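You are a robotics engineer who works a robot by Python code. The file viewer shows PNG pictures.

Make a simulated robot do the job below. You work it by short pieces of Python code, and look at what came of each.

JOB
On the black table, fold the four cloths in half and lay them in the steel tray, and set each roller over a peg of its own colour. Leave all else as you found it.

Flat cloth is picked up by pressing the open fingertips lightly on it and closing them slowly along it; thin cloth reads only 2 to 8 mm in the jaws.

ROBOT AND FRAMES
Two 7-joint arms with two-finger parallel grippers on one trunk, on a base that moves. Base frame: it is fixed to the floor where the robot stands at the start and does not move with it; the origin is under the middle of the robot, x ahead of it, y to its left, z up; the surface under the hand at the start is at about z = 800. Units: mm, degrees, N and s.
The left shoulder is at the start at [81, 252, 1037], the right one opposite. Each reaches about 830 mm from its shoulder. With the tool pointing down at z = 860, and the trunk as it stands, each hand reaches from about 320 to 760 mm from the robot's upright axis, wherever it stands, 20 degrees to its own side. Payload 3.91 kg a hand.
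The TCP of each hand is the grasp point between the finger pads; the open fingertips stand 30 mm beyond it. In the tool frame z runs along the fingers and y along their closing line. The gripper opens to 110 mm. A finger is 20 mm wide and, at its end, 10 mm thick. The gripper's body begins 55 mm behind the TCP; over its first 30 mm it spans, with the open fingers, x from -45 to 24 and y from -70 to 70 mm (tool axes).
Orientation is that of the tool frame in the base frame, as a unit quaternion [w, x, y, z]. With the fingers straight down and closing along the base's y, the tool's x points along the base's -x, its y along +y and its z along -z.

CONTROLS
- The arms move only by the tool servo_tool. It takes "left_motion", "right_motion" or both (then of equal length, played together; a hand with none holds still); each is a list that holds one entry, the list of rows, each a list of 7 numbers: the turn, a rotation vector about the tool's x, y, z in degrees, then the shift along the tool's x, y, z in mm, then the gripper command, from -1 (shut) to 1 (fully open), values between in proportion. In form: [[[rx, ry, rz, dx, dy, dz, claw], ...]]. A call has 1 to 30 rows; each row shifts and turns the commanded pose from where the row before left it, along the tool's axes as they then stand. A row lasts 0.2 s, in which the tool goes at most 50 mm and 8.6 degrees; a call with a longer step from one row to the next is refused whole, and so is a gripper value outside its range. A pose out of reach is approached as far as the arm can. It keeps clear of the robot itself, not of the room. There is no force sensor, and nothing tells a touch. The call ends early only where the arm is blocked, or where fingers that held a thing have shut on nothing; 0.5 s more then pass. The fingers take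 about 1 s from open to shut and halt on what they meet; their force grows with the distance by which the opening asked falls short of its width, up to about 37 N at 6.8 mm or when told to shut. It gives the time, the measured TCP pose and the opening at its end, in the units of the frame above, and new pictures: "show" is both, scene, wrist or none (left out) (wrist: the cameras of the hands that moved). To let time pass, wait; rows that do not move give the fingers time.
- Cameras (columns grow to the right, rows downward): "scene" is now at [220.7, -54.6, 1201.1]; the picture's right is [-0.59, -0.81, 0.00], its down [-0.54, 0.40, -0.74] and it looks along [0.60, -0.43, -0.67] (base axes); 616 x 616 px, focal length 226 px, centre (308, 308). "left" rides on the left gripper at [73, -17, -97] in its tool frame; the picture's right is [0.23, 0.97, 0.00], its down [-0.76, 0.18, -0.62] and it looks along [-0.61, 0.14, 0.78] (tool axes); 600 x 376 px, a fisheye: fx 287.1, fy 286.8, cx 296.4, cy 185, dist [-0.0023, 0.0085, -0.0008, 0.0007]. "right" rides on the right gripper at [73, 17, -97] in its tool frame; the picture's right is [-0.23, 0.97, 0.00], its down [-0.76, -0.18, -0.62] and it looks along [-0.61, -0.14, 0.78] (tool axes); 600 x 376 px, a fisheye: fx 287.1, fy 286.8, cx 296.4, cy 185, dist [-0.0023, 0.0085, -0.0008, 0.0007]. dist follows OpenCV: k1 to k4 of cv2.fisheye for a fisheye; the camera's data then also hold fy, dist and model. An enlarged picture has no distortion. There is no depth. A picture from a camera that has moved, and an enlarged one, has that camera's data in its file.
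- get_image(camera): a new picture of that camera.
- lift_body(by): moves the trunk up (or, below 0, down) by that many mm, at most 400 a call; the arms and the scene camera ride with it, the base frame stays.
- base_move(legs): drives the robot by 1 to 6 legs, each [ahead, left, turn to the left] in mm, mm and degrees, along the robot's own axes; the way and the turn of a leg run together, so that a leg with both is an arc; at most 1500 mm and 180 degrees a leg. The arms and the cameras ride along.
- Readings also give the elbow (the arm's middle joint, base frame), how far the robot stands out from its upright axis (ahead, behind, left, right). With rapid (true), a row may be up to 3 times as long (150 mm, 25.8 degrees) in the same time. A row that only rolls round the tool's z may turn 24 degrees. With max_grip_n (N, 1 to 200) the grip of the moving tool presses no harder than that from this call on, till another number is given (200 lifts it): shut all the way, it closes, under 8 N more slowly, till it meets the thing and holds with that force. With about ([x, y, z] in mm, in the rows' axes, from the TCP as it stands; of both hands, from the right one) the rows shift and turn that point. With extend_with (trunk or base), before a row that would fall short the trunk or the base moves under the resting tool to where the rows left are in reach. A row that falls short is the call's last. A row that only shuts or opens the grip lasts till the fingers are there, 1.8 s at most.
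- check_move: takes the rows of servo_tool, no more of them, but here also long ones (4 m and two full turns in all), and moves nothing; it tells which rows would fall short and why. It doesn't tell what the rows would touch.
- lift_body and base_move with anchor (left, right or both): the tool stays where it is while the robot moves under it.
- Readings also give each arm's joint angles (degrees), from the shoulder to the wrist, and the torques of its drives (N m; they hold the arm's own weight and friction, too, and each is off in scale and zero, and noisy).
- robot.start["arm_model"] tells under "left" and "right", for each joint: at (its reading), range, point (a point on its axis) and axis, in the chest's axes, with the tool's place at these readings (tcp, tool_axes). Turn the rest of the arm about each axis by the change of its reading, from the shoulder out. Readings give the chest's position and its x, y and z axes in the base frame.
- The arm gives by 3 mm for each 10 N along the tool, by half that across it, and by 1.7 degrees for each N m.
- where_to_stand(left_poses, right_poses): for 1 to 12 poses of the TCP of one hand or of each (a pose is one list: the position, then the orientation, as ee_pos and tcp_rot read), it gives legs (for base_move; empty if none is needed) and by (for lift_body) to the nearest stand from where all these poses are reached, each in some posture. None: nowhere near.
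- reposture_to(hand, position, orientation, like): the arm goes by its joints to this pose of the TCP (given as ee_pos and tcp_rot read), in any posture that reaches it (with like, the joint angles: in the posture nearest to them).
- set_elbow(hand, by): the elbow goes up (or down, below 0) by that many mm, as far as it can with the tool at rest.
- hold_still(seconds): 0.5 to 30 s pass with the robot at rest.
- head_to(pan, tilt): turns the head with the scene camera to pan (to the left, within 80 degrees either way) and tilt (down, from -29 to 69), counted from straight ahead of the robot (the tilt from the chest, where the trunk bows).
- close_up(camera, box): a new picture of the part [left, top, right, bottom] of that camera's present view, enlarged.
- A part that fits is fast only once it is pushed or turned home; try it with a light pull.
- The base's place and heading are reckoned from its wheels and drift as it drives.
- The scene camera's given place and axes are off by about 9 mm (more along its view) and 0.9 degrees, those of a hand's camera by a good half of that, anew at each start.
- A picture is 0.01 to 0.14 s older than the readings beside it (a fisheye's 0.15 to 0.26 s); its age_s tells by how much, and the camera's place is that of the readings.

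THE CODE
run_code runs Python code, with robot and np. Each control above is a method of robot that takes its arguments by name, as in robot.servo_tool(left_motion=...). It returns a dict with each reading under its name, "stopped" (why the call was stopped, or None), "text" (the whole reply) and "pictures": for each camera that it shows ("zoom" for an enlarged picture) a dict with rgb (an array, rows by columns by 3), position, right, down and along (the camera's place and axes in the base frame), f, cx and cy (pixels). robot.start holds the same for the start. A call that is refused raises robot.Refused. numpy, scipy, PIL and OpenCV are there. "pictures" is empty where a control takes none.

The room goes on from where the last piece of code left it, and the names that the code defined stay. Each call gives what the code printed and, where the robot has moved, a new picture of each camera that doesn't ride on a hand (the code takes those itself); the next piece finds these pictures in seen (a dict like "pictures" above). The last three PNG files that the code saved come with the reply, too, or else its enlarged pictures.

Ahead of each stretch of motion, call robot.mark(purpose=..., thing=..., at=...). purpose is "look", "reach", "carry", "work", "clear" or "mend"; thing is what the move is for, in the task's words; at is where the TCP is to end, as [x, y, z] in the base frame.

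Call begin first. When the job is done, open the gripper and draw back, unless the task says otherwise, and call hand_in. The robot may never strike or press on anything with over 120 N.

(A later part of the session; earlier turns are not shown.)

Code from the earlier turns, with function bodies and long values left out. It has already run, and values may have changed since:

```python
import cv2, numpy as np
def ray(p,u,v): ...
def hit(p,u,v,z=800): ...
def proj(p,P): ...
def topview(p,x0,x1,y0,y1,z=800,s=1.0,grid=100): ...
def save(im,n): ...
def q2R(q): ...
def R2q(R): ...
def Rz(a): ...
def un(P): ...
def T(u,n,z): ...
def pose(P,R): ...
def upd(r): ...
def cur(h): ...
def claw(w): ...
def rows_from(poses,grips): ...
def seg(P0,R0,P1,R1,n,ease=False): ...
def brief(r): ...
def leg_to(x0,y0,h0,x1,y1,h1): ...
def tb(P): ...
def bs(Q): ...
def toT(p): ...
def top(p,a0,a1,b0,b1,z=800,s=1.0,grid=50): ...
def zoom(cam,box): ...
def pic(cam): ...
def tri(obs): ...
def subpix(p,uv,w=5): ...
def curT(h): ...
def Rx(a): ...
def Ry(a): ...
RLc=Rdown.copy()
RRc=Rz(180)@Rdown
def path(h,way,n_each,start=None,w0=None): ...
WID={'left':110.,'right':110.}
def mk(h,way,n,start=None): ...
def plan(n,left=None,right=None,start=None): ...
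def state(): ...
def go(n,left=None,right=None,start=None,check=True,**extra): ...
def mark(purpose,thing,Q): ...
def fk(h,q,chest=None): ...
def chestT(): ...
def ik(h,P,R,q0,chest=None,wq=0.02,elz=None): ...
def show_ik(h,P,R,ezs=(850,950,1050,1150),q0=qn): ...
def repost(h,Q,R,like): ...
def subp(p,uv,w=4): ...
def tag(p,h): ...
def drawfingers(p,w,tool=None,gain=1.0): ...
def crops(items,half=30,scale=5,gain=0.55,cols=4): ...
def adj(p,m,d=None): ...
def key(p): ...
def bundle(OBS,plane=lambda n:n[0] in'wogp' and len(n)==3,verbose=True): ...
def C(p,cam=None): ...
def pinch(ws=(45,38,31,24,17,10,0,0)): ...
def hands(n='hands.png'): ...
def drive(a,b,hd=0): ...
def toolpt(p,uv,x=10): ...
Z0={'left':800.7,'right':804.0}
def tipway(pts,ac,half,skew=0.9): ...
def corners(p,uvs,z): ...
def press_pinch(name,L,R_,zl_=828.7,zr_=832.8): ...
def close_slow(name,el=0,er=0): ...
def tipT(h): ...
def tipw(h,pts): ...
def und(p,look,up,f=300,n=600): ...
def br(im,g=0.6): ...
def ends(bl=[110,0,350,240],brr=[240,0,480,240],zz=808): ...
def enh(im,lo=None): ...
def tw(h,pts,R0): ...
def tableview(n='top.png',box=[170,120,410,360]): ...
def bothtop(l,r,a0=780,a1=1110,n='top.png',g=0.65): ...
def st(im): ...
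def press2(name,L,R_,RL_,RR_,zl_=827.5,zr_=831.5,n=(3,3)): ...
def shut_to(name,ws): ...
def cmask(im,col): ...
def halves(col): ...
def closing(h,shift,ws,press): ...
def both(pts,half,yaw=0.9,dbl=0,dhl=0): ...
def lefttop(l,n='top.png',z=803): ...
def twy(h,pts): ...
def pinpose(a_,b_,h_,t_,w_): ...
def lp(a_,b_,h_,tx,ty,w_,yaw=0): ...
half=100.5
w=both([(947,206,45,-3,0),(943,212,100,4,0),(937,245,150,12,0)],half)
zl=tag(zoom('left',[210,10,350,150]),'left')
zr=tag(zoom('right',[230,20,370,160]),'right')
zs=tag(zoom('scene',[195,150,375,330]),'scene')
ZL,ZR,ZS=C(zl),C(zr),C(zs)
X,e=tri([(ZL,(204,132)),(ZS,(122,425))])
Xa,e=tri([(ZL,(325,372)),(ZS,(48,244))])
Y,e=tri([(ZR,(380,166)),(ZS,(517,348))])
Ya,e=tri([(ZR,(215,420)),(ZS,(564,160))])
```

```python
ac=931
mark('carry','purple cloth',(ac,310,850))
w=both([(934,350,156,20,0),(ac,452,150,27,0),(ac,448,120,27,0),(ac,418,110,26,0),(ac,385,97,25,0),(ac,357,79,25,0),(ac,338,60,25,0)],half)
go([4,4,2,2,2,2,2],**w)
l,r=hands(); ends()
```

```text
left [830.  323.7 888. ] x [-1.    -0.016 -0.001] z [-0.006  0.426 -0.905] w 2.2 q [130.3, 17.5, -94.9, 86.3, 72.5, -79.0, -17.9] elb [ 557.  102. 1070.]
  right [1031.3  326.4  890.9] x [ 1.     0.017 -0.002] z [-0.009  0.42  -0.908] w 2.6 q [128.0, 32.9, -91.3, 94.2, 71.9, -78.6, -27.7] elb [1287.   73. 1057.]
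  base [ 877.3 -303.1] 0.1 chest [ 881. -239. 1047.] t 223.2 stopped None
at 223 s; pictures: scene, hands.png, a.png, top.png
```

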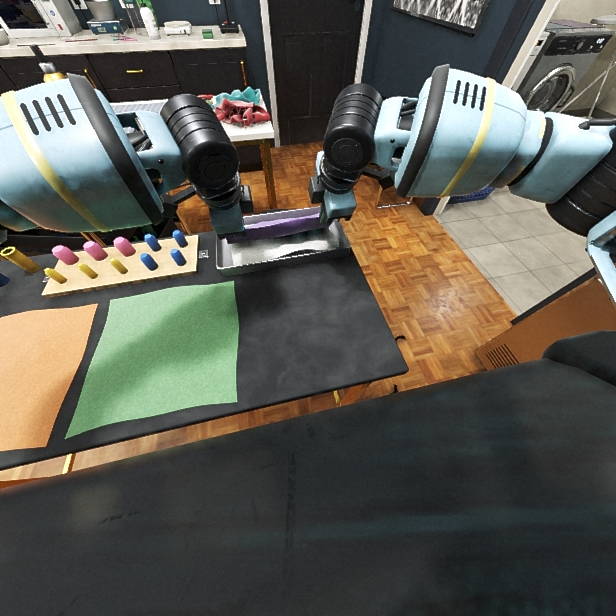

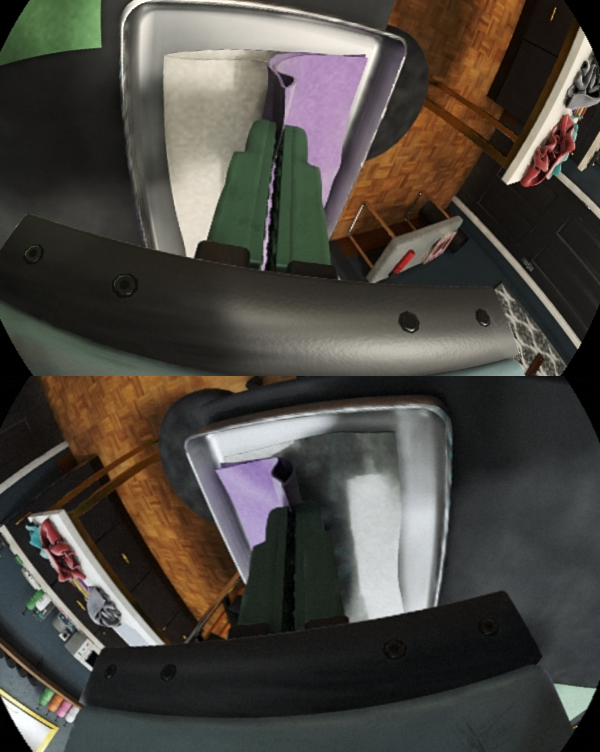

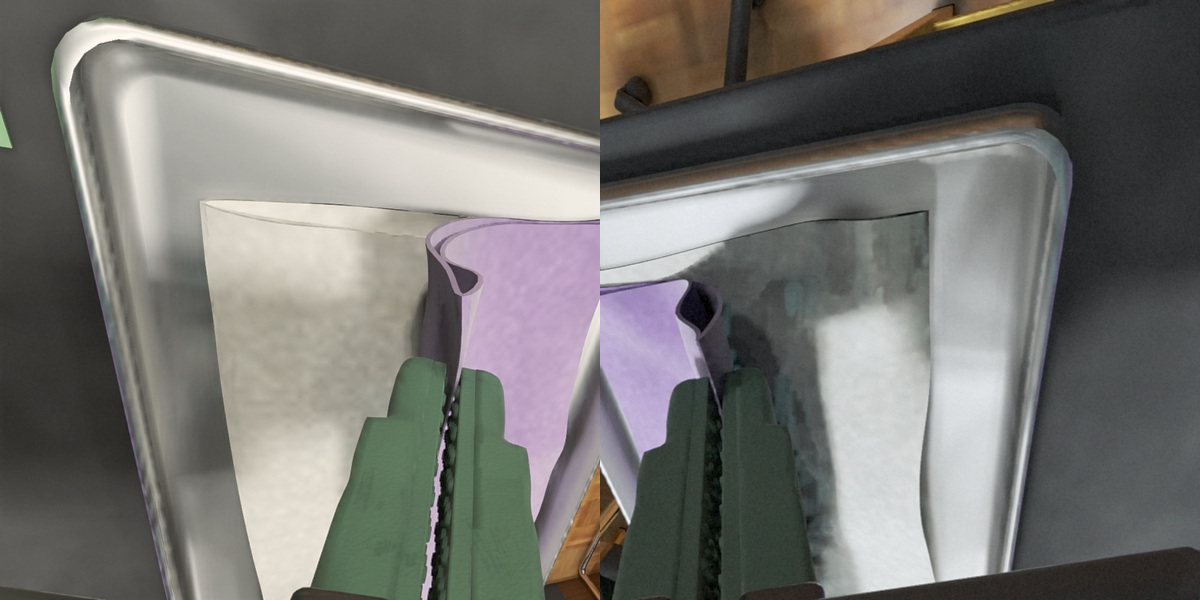

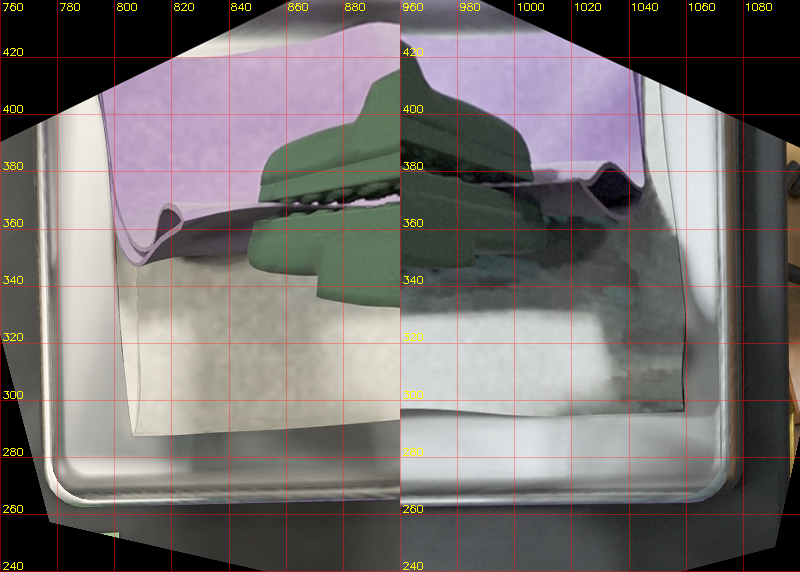

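```python
w=both([(ac,324,41,25,0),(ac,315,28,25,0),(ac,310,20,25,0)],half)
go([2,1,1],**w)
l,r=hands(); ends()
```

```text
left [831.4 295.1 848.6] x [-1.    -0.016 -0.001] z [-0.006  0.426 -0.905] w 2.2 q [127.0, 19.3, -96.8, 93.6, 67.9, -78.2, -11.3] elb [ 547.  101. 1051.]
  right [1032.   299.5  851.1] x [ 1.     0.015 -0.002] z [-0.008  0.42  -0.908] w 2.6 q [124.4, 35.4, -92.9, 101.2, 67.0, -77.2, -22.1] elb [1301.   67. 1037.]
  base [ 877.3 -303.1] 0.1 chest [ 881. -239. 1047.] t 224.4 stopped None
at 224 s; pictures: scene, hands.png, a.png, top.png
```

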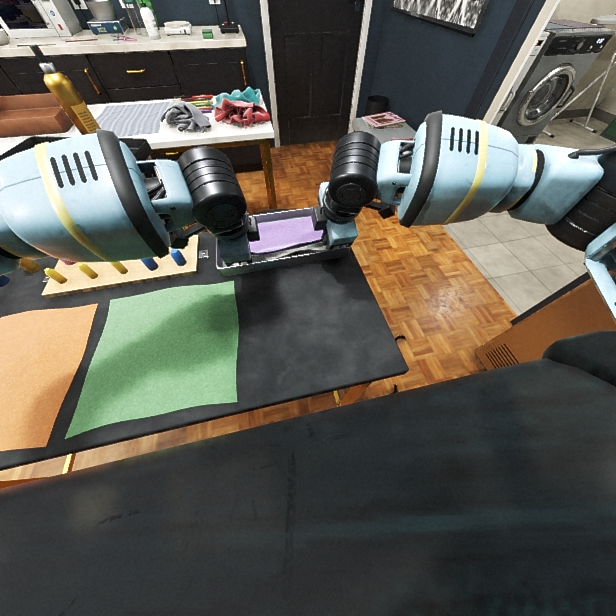

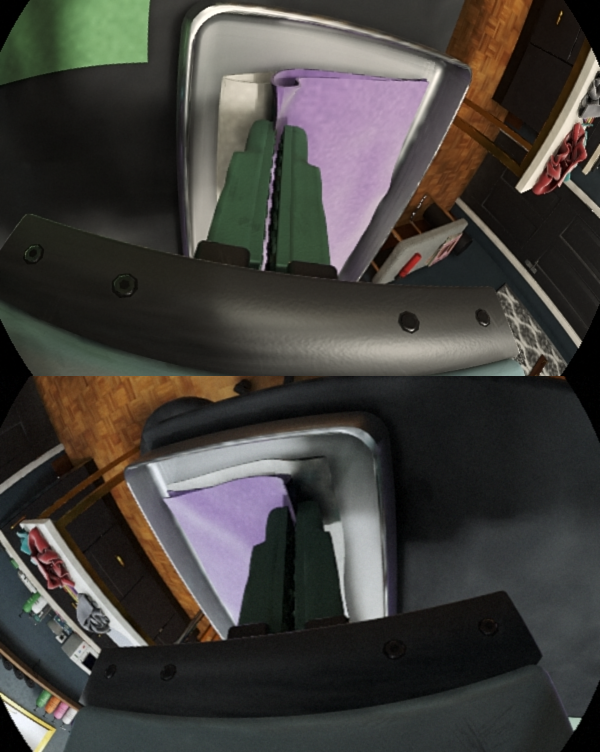

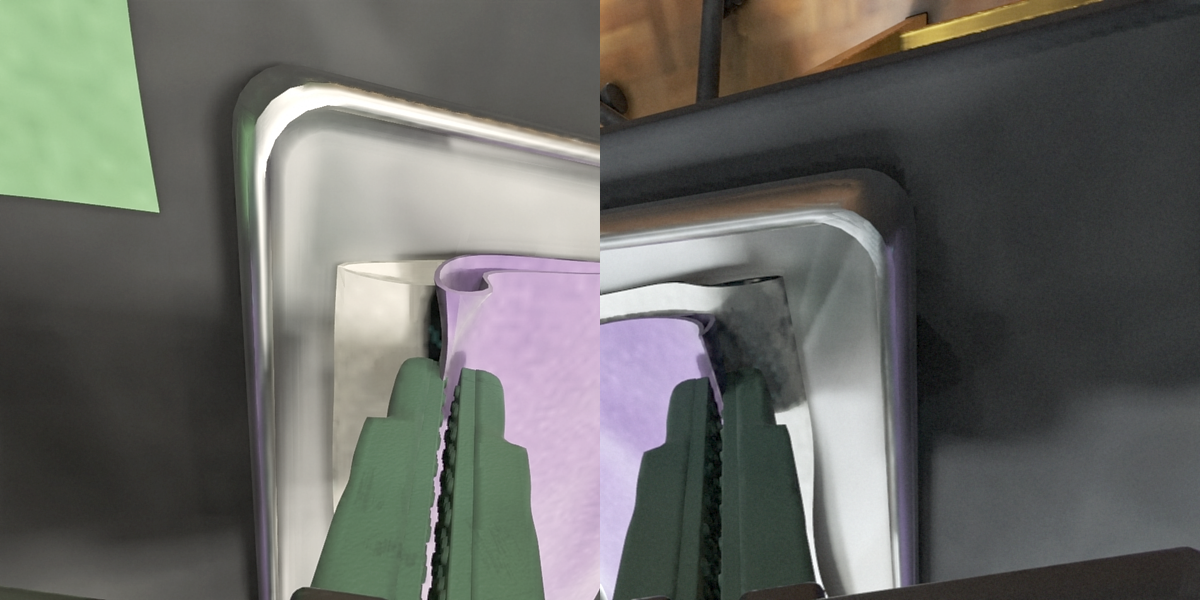

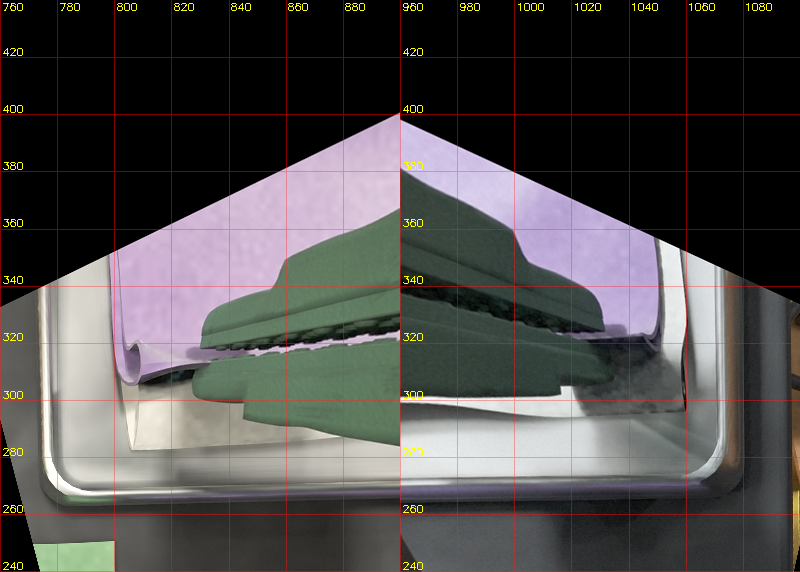

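```python
def far(zz=810):
    a=tag(zoom('left',[260,20,480,240]),'left'); b=tag(zoom('right',[110,20,330,240]),'right')
    save(br(np.hstack([a['rgb'],b['rgb']]),0.8),'a.png')
    save(br(np.hstack([top(C(a),760,920,260,450,z=zz,s=0.35,grid=20),top(C(b),940,1100,260,450,z=zz+2,s=0.35,grid=20)]),0.8),'top.png'); return a,b
far();
```

```text
at 224 s; pictures: a.png, top.png
```

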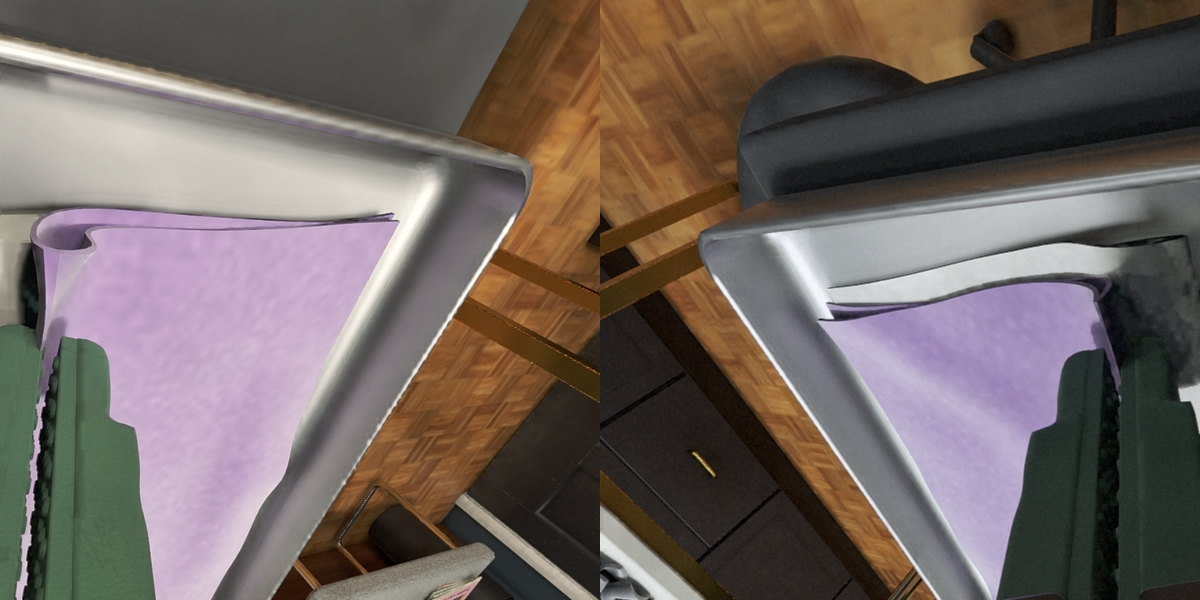

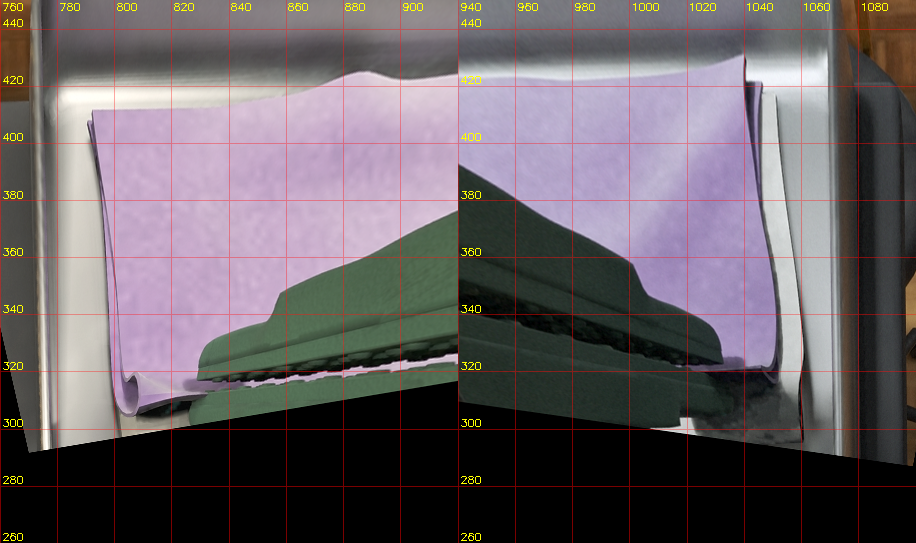

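```python
w=both([(ac+1,304,18,25,0)],half,dbl=2)
go([1],**w)
mark('clear','purple cloth',(ac,255,920))
w=both([(ac+1,302,18,25,13),(ac+1,295,28,25,13),(ac+1,284,55,25,14),(ac,265,95,22,22)],half,dbl=2)
go([2,2,2,2],**w)
l,r=hands(); far();
```

```text
left [831.8 292.  845.8] x [-1.    -0.013  0.002] z [-0.007  0.418 -0.908] w 2.2 q [126.8, 19.2, -96.8, 93.9, 68.0, -78.5, -11.1] elb [ 547.  101. 1049.]
  right [1032.7  292.7  849.8] x [1.    0.016 0.001] z [-0.006  0.428 -0.904] w 2.6 q [124.2, 36.2, -93.0, 103.2, 66.1, -77.5, -20.8] elb [1304.   64. 1036.]
  base [ 877.3 -303.1] 0.1 chest [ 881. -239. 1047.] t 224.9 stopped None
  left [830.6 253.9 923.3] x [-1.    -0.016 -0.001] z [-0.005  0.378 -0.926] w 22.1 q [134.2, 21.2, -91.5, 100.2, 78.0, -86.6, -9.7] elb [ 535.   94. 1091.]
  right [1031.8  255.7  927.2] x [ 1.     0.015 -0.   ] z [-0.006  0.372 -0.928] w 22.4 q [132.2, 37.7, -88.5, 108.2, 77.8, -86.5, -20.2] elb [1312.   56. 1077.]
  base [ 877.3 -303.1] 0.1 chest [ 881. -239. 1046.] t 227.0 stopped None
at 227 s; pictures: scene, hands.png, a.png, top.png
```

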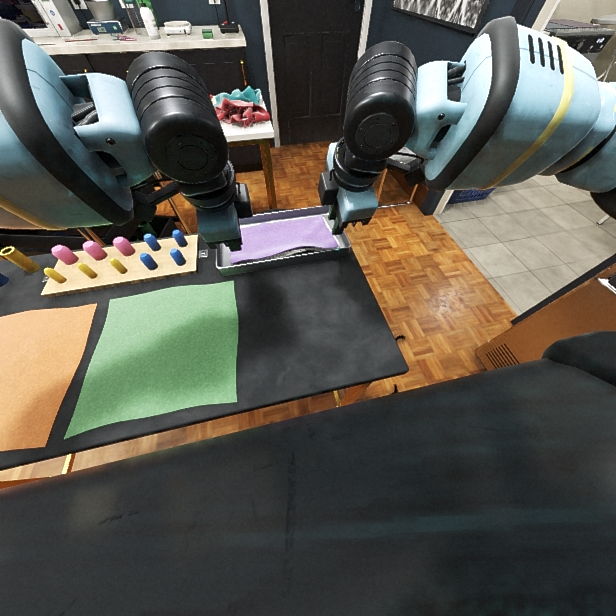

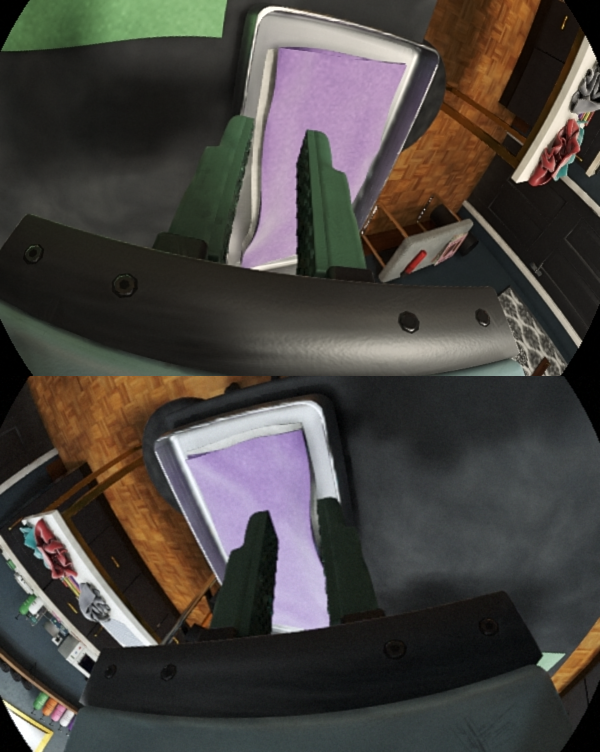

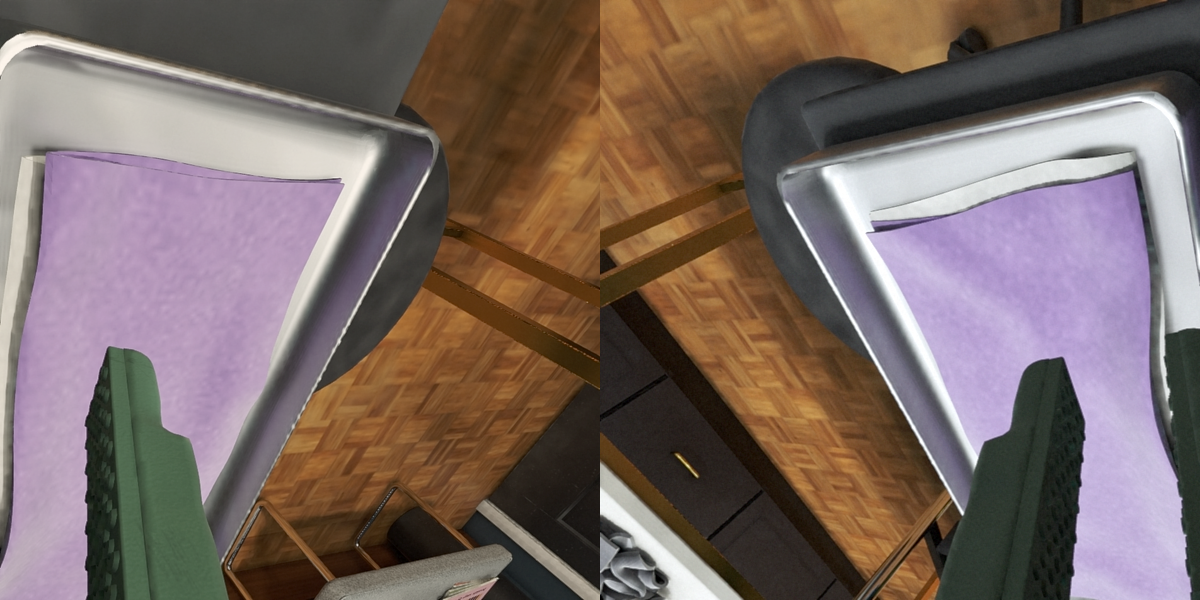

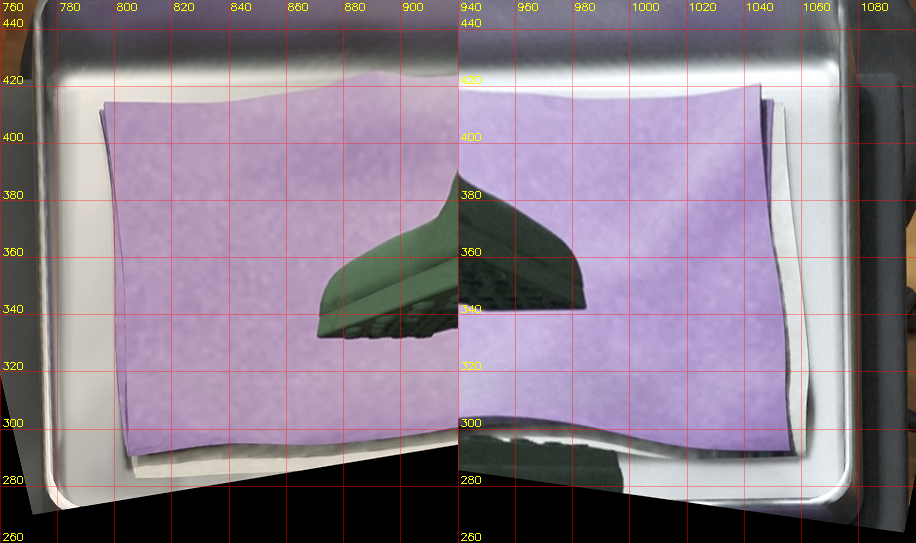

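```python
zs=tag(zoom('scene',[50,250,260,460]),'scene'); ZS=C(zs)
save(top(ZS,520,840,-30,290,z=803,s=0.45,grid=20),'top.png')
```

```text
at 227 s; pictures: top.png
```

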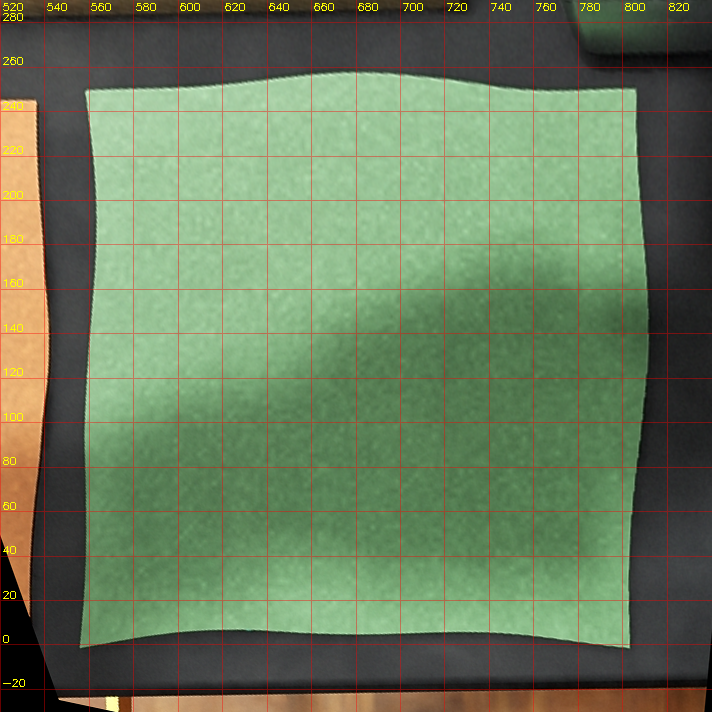

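```python
mark('reach','green cloth',(784,126,880))
go([4,5],left=[((735,195,915),Rx(12)@RLc,34),((583,126,878),RLc,38)],right=[((936,195,918),Rx(12)@RRc,34),((784,126,882),RRc,38)])
l,r=hands()
save(br(np.hstack([top(C(l),530,700,-20,270,z=802,s=0.4,grid=20),top(C(r),670,840,-20,270,z=805,s=0.4,grid=20)]),0.8),'top.png')
```

```text
left [582.6 125.3 877.9] x [-1.     0.001 -0.003] z [ 0.003 -0.004 -1.   ] w 37.1 q [130.8, 66.0, -91.9, 124.3, 95.1, -92.1, -31.6] elb [ 337.  -61. 1054.]
  right [784.3 124.9 880.3] x [ 1.    -0.002  0.006] z [ 0.006  0.001 -1.   ] w 37.4 q [127.1, -2.0, -87.3, 90.5, 93.1, -92.8, 2.7] elb [1091.  109. 1055.]
  base [ 877.3 -303.1] 0.1 chest [ 881. -239. 1046.] t 229.2 stopped None
at 229 s; pictures: scene, hands.png, top.png
```

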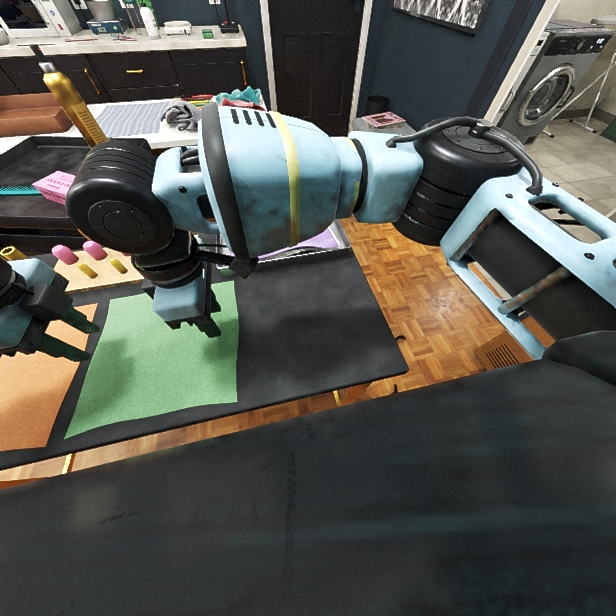

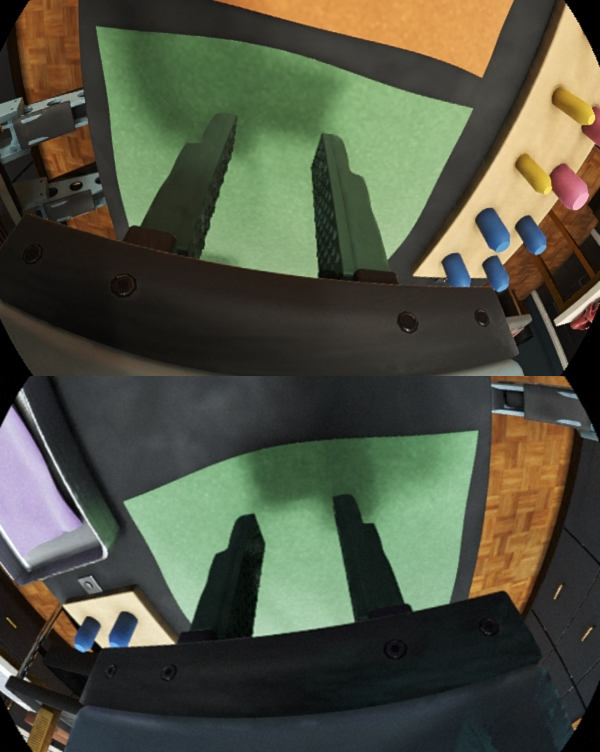

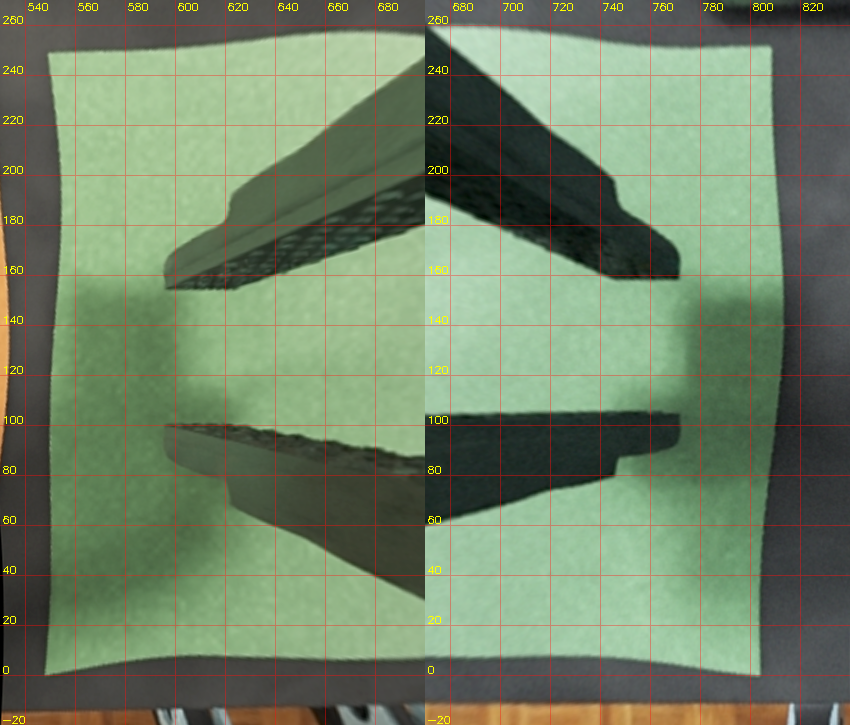

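```python
def press3(name,L,R_,zl_,zr_,w=38,n=(3,3),RL_=None,RR_=None):
    RL_=RLc if RL_ is None else RL_; RR_=RRc if RR_ is None else RR_
    mark('reach',name,(R_[0],R_[1],zr_))
    go(list(n),left=[((L[0],L[1],zl_+14),RL_,w),((L[0],L[1],zl_),RL_,w)],right=[((R_[0],R_[1],zr_+14),RR_,w),((R_[0],R_[1],zr_),RR_,w)])
    dl=curT('left')[0][2]-zl_; dr=curT('right')[0][2]-zr_; print('press',round(dl,1),round(dr,1)); return dl,dr
press3('green cloth',(576,126.5),(788,126.5),828,831.5)
l,r=hands()
save(br(np.hstack([top(C(l),530,700,-20,270,z=802,s=0.4,grid=20),top(C(r),670,840,-20,270,z=805,s=0.4,grid=20)]),0.8),'top.png')
```

```text
left [576.4 127.4 831.7] x [-1.     0.001  0.002] z [-0.002  0.002 -1.   ] w 37.1 q [125.3, 66.7, -94.1, 124.1, 88.7, -87.5, -32.6] elb [ 334.  -63. 1036.]
  right [787.4 127.  835.6] x [ 1.     0.01  -0.001] z [-0.001  0.004 -1.   ] w 37.4 q [123.6, -1.2, -91.3, 91.2, 89.6, -88.8, 1.9] elb [1095.  110. 1032.]
  base [ 877.3 -303.1] 0.1 chest [ 881. -239. 1045.] t 230.8 stopped None
press 3.7 4.1
at 231 s; pictures: scene, hands.png, top.png
```

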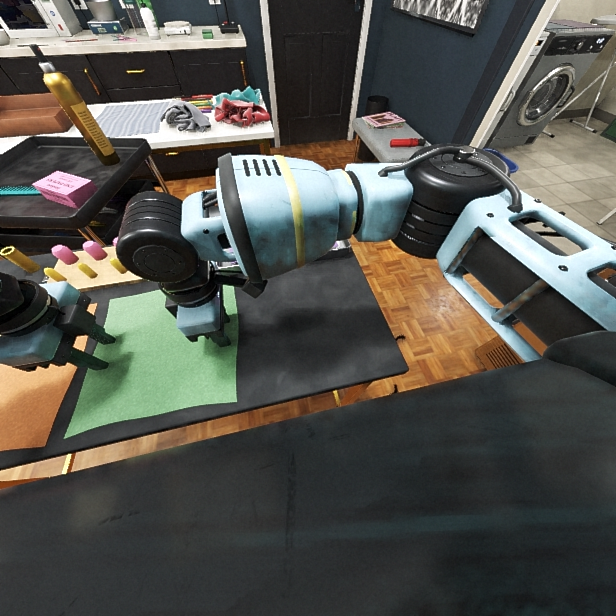

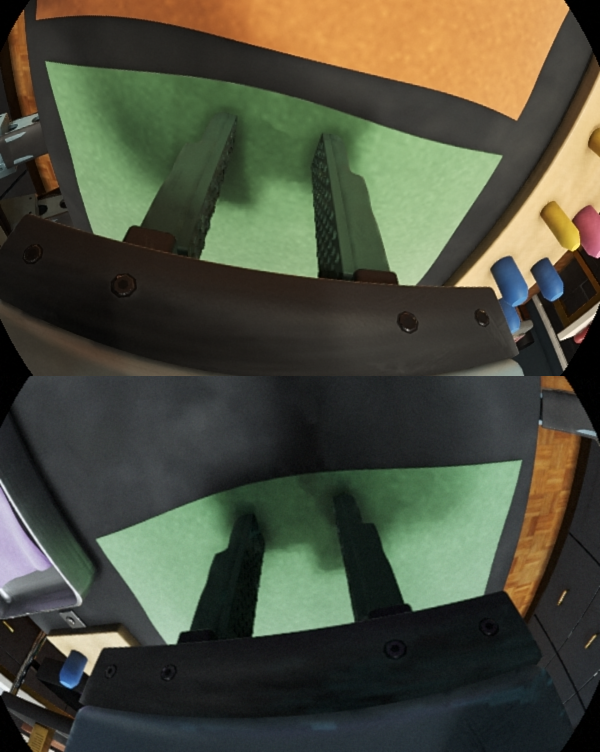

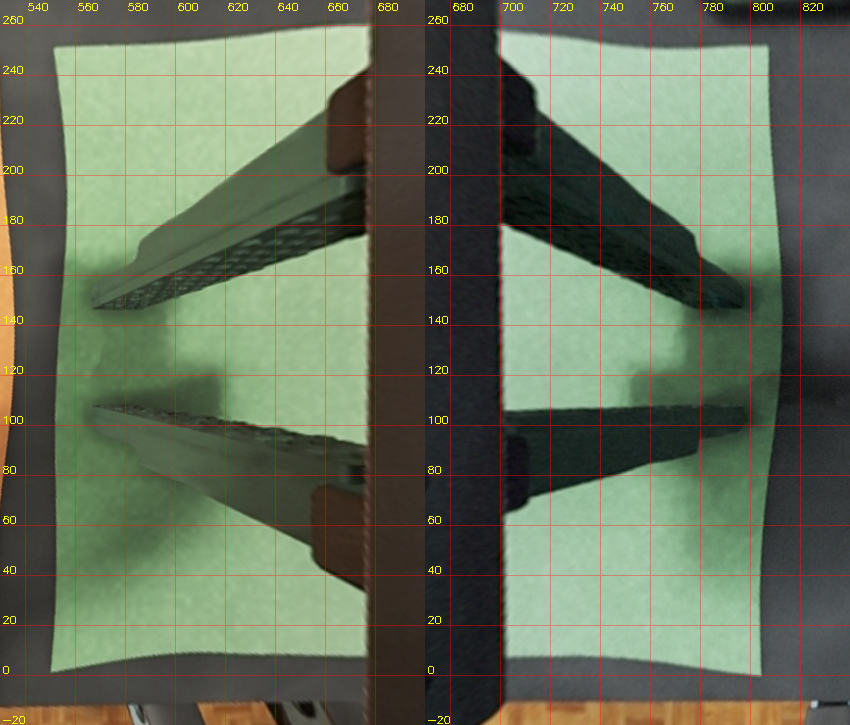

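```python
shut_to('green cloth',[34,30,26,22])
def ridge():
    a=tag(zoom('left',[200,20,360,180]),'left'); b=tag(zoom('right',[220,20,380,180]),'right')
    save(br(np.hstack([a['rgb'],b['rgb']]),0.6),'a.png'); return a,b
l,r=hands(); ridge()
save(br(np.hstack([top(C(l),530,700,-20,270,z=802,s=0.4,grid=20),top(C(r),670,840,-20,270,z=805,s=0.4,grid=20)]),0.8),'top.png')
```

```text
left [576.8 128.  831.7] x [-1.    -0.001  0.001] z [-0.001  0.006 -1.   ] w 21.8 q [125.2, 66.7, -94.0, 124.1, 88.6, -87.3, -32.5] elb [ 334.  -63. 1036.]
  right [787.4 127.2 835.6] x [ 1.     0.008 -0.004] z [-0.004  0.001 -1.   ] w 21.8 q [123.5, -1.1, -91.2, 91.2, 89.6, -88.7, 1.9] elb [1096.  110. 1032.]
  base [ 877.3 -303.1] 0.1 chest [ 881. -239. 1045.] t 232.6 stopped None
at 233 s; pictures: scene, hands.png, a.png, top.png
```

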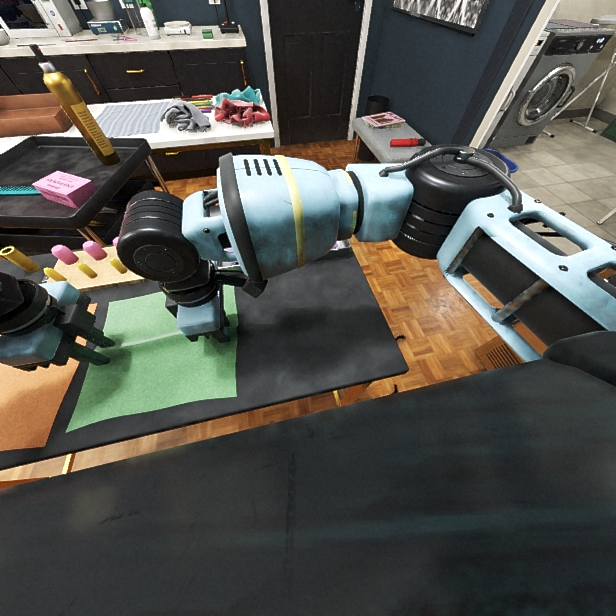

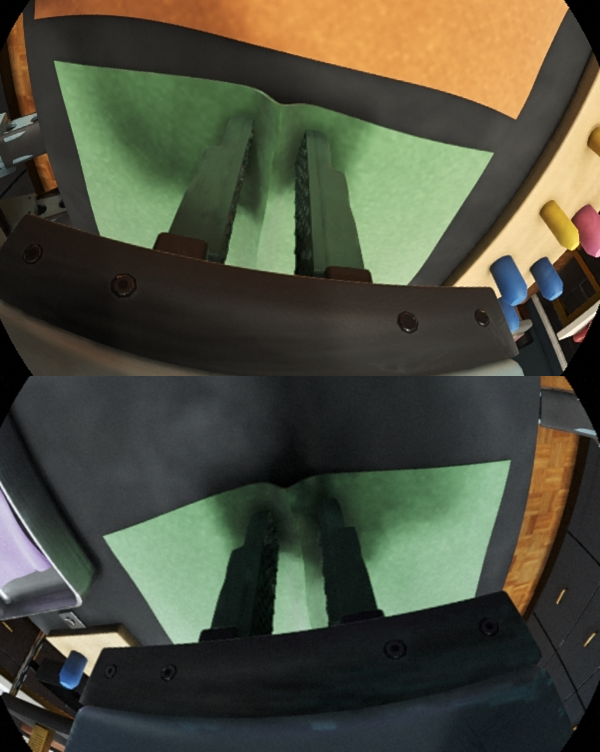

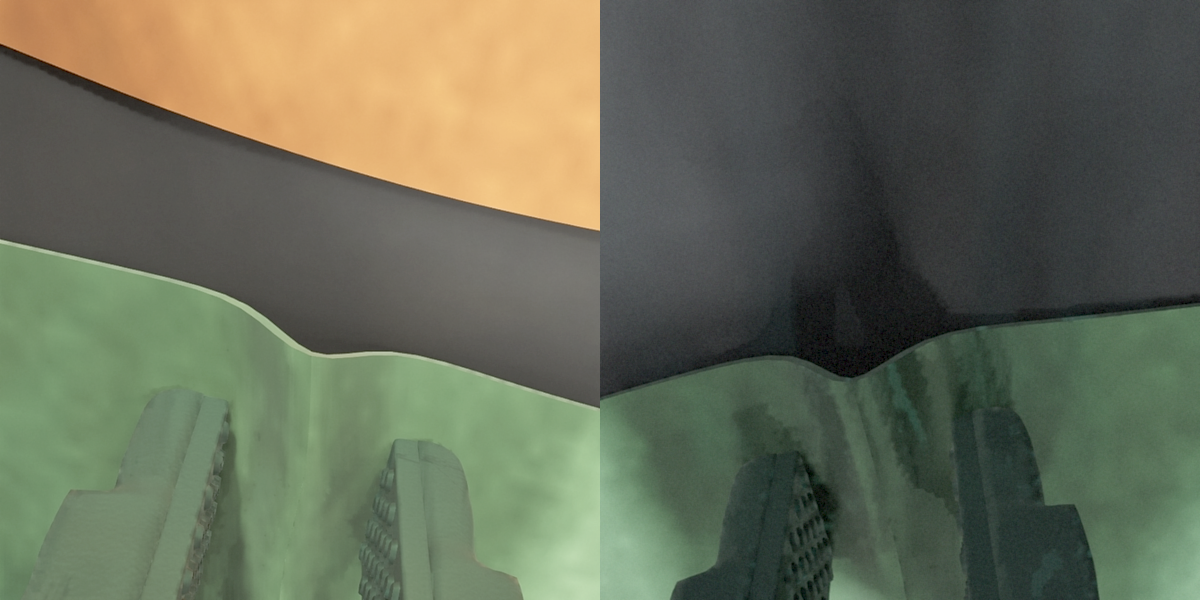

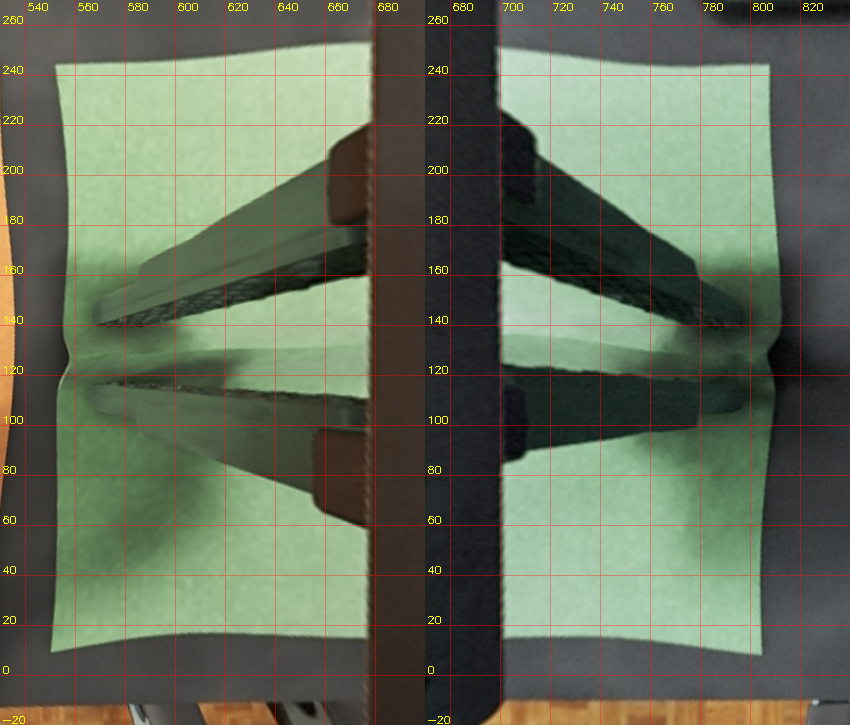

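```python
shut_to('green cloth',[18,14,10,6,0,0])
l,r=hands(); ridge()
save(br(np.hstack([top(C(l),530,700,-20,270,z=802,s=0.4,grid=20),top(C(r),670,840,-20,270,z=805,s=0.4,grid=20)]),0.8),'top.png')
```

```text
left [577.1 127.1 831.6] x [-1.    -0.006  0.002] z [-0.002  0.01  -1.   ] w 2.2 q [125.1, 66.8, -93.9, 124.4, 88.4, -87.3, -32.2] elb [ 335.  -64. 1036.]
  right [787.2 126.7 835.6] x [ 1.     0.01  -0.005] z [-0.005  0.005 -1.   ] w 2.6 q [123.5, -1.1, -91.2, 91.5, 89.3, -88.6, 2.1] elb [1096.  110. 1032.]
  base [ 877.3 -303.1] 0.1 chest [ 881. -239. 1045.] t 235.0 stopped None
at 235 s; pictures: scene, hands.png, a.png, top.png
```

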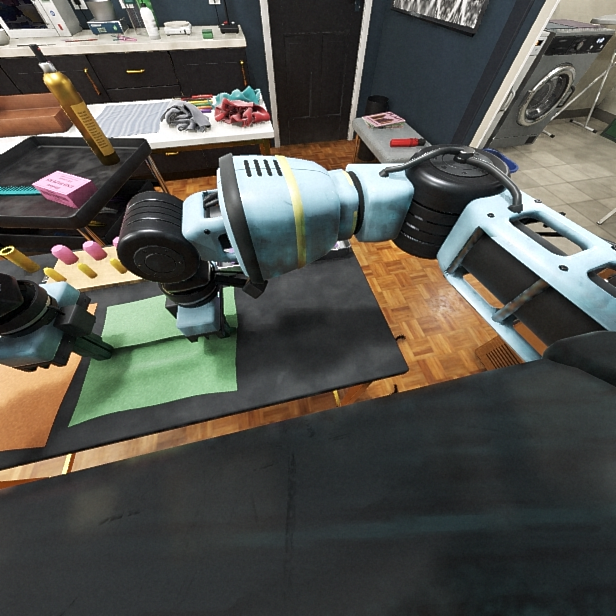

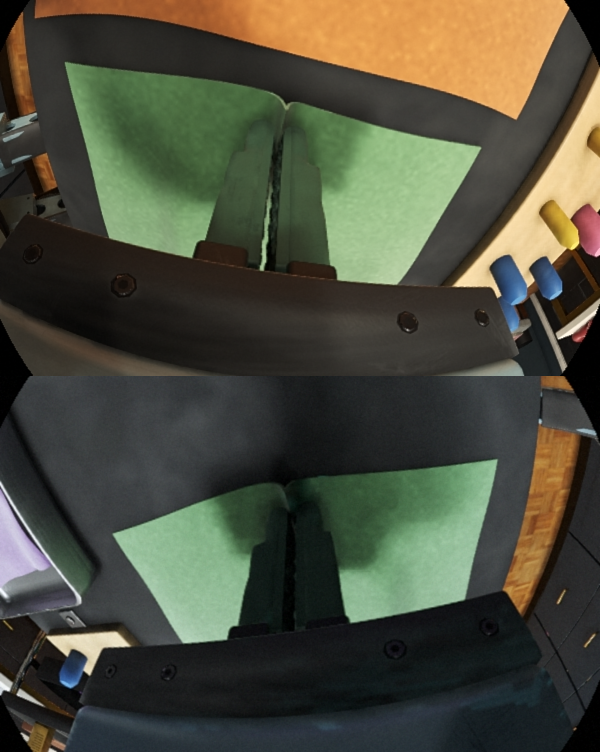

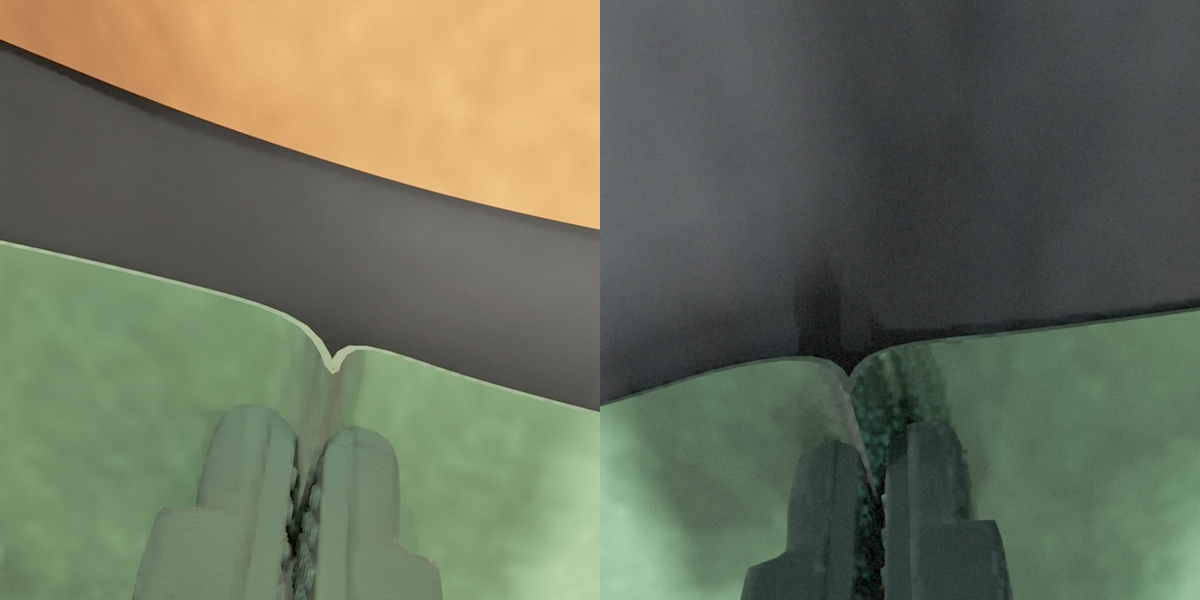

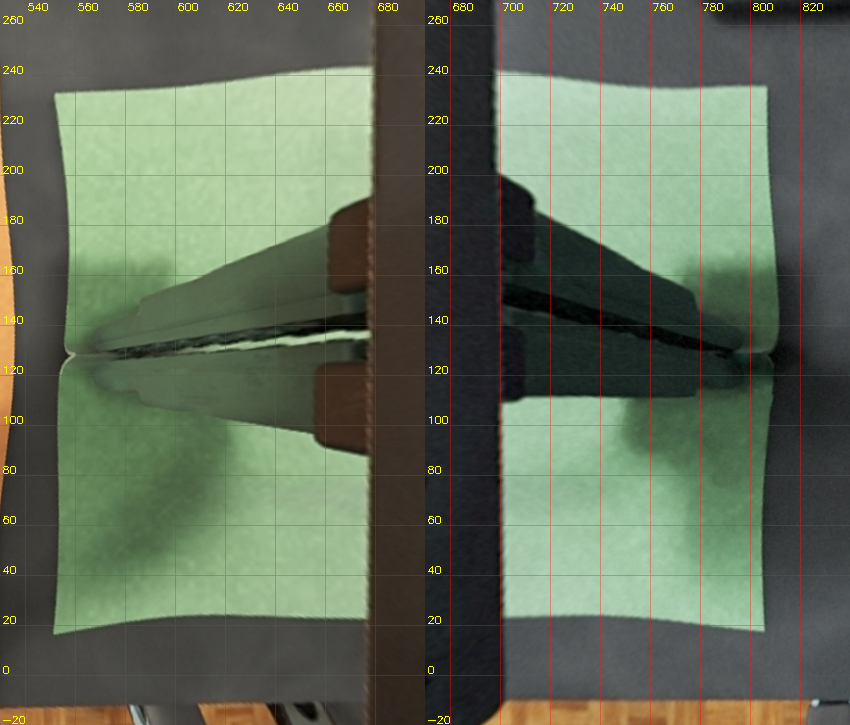

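```python
mark('carry','green cloth',(926,310,850))
def bothv(pts):
    """pts: (ac,b,h,tilt,w,half,yaw)"""
    out={'left':[],'right':[]}
    for a_,b_,h_,t_,w_,hf,yw in pts:
        for h,s,R0 in(('left',-1,RLc),('right',1,RRc)):
            R=Rz(yw)@Rx(t_)@R0
            tip=np.array([a_+s*hf,b_+s*hf*np.radians(yw),Z0[h]+h_]); out[h].append((tip-30*R[:,2],R,w_))
    return out
w=bothv([(682,127,20,0,0,104.8,0),(682,127,70,0,0,104.5,0),(690,130,125,0,0,104.5,0),(770,160,155,4,0,104,0.3),(890,240,158,12,0,103,0.6)])
go([2,2,3,3,5],**w)
l,r=hands()
zl=tag(zoom('left',[210,10,350,150]),'left'); zr=tag(zoom('right',[230,20,370,160]),'right'); zs=tag(zoom('scene',[160,150,360,350]),'scene')
save(br(np.hstack([zl['rgb'],zr['rgb']]),0.55),'a.png'); save(br(zs['rgb'],0.6),'b.png')
```

```text
left [786.8 234.4 983.9] x [-1.    -0.006 -0.001] z [-0.     0.195 -0.981] w 2.2 q [140.0, 26.4, -87.7, 97.2, 95.0, -93.9, -18.7] elb [ 507.   76. 1123.]
  right [993.3 235.6 987.2] x [1.    0.005 0.004] z [ 0.003  0.2   -0.98 ] w 2.6 q [134.7, 28.8, -80.3, 98.5, 90.8, -99.5, -20.5] elb [1267.   77. 1098.]
  base [ 877.3 -303.1] 0.1 chest [ 881. -239. 1046.] t 238.5 stopped None
at 239 s; pictures: scene, hands.png, a.png, b.png
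```

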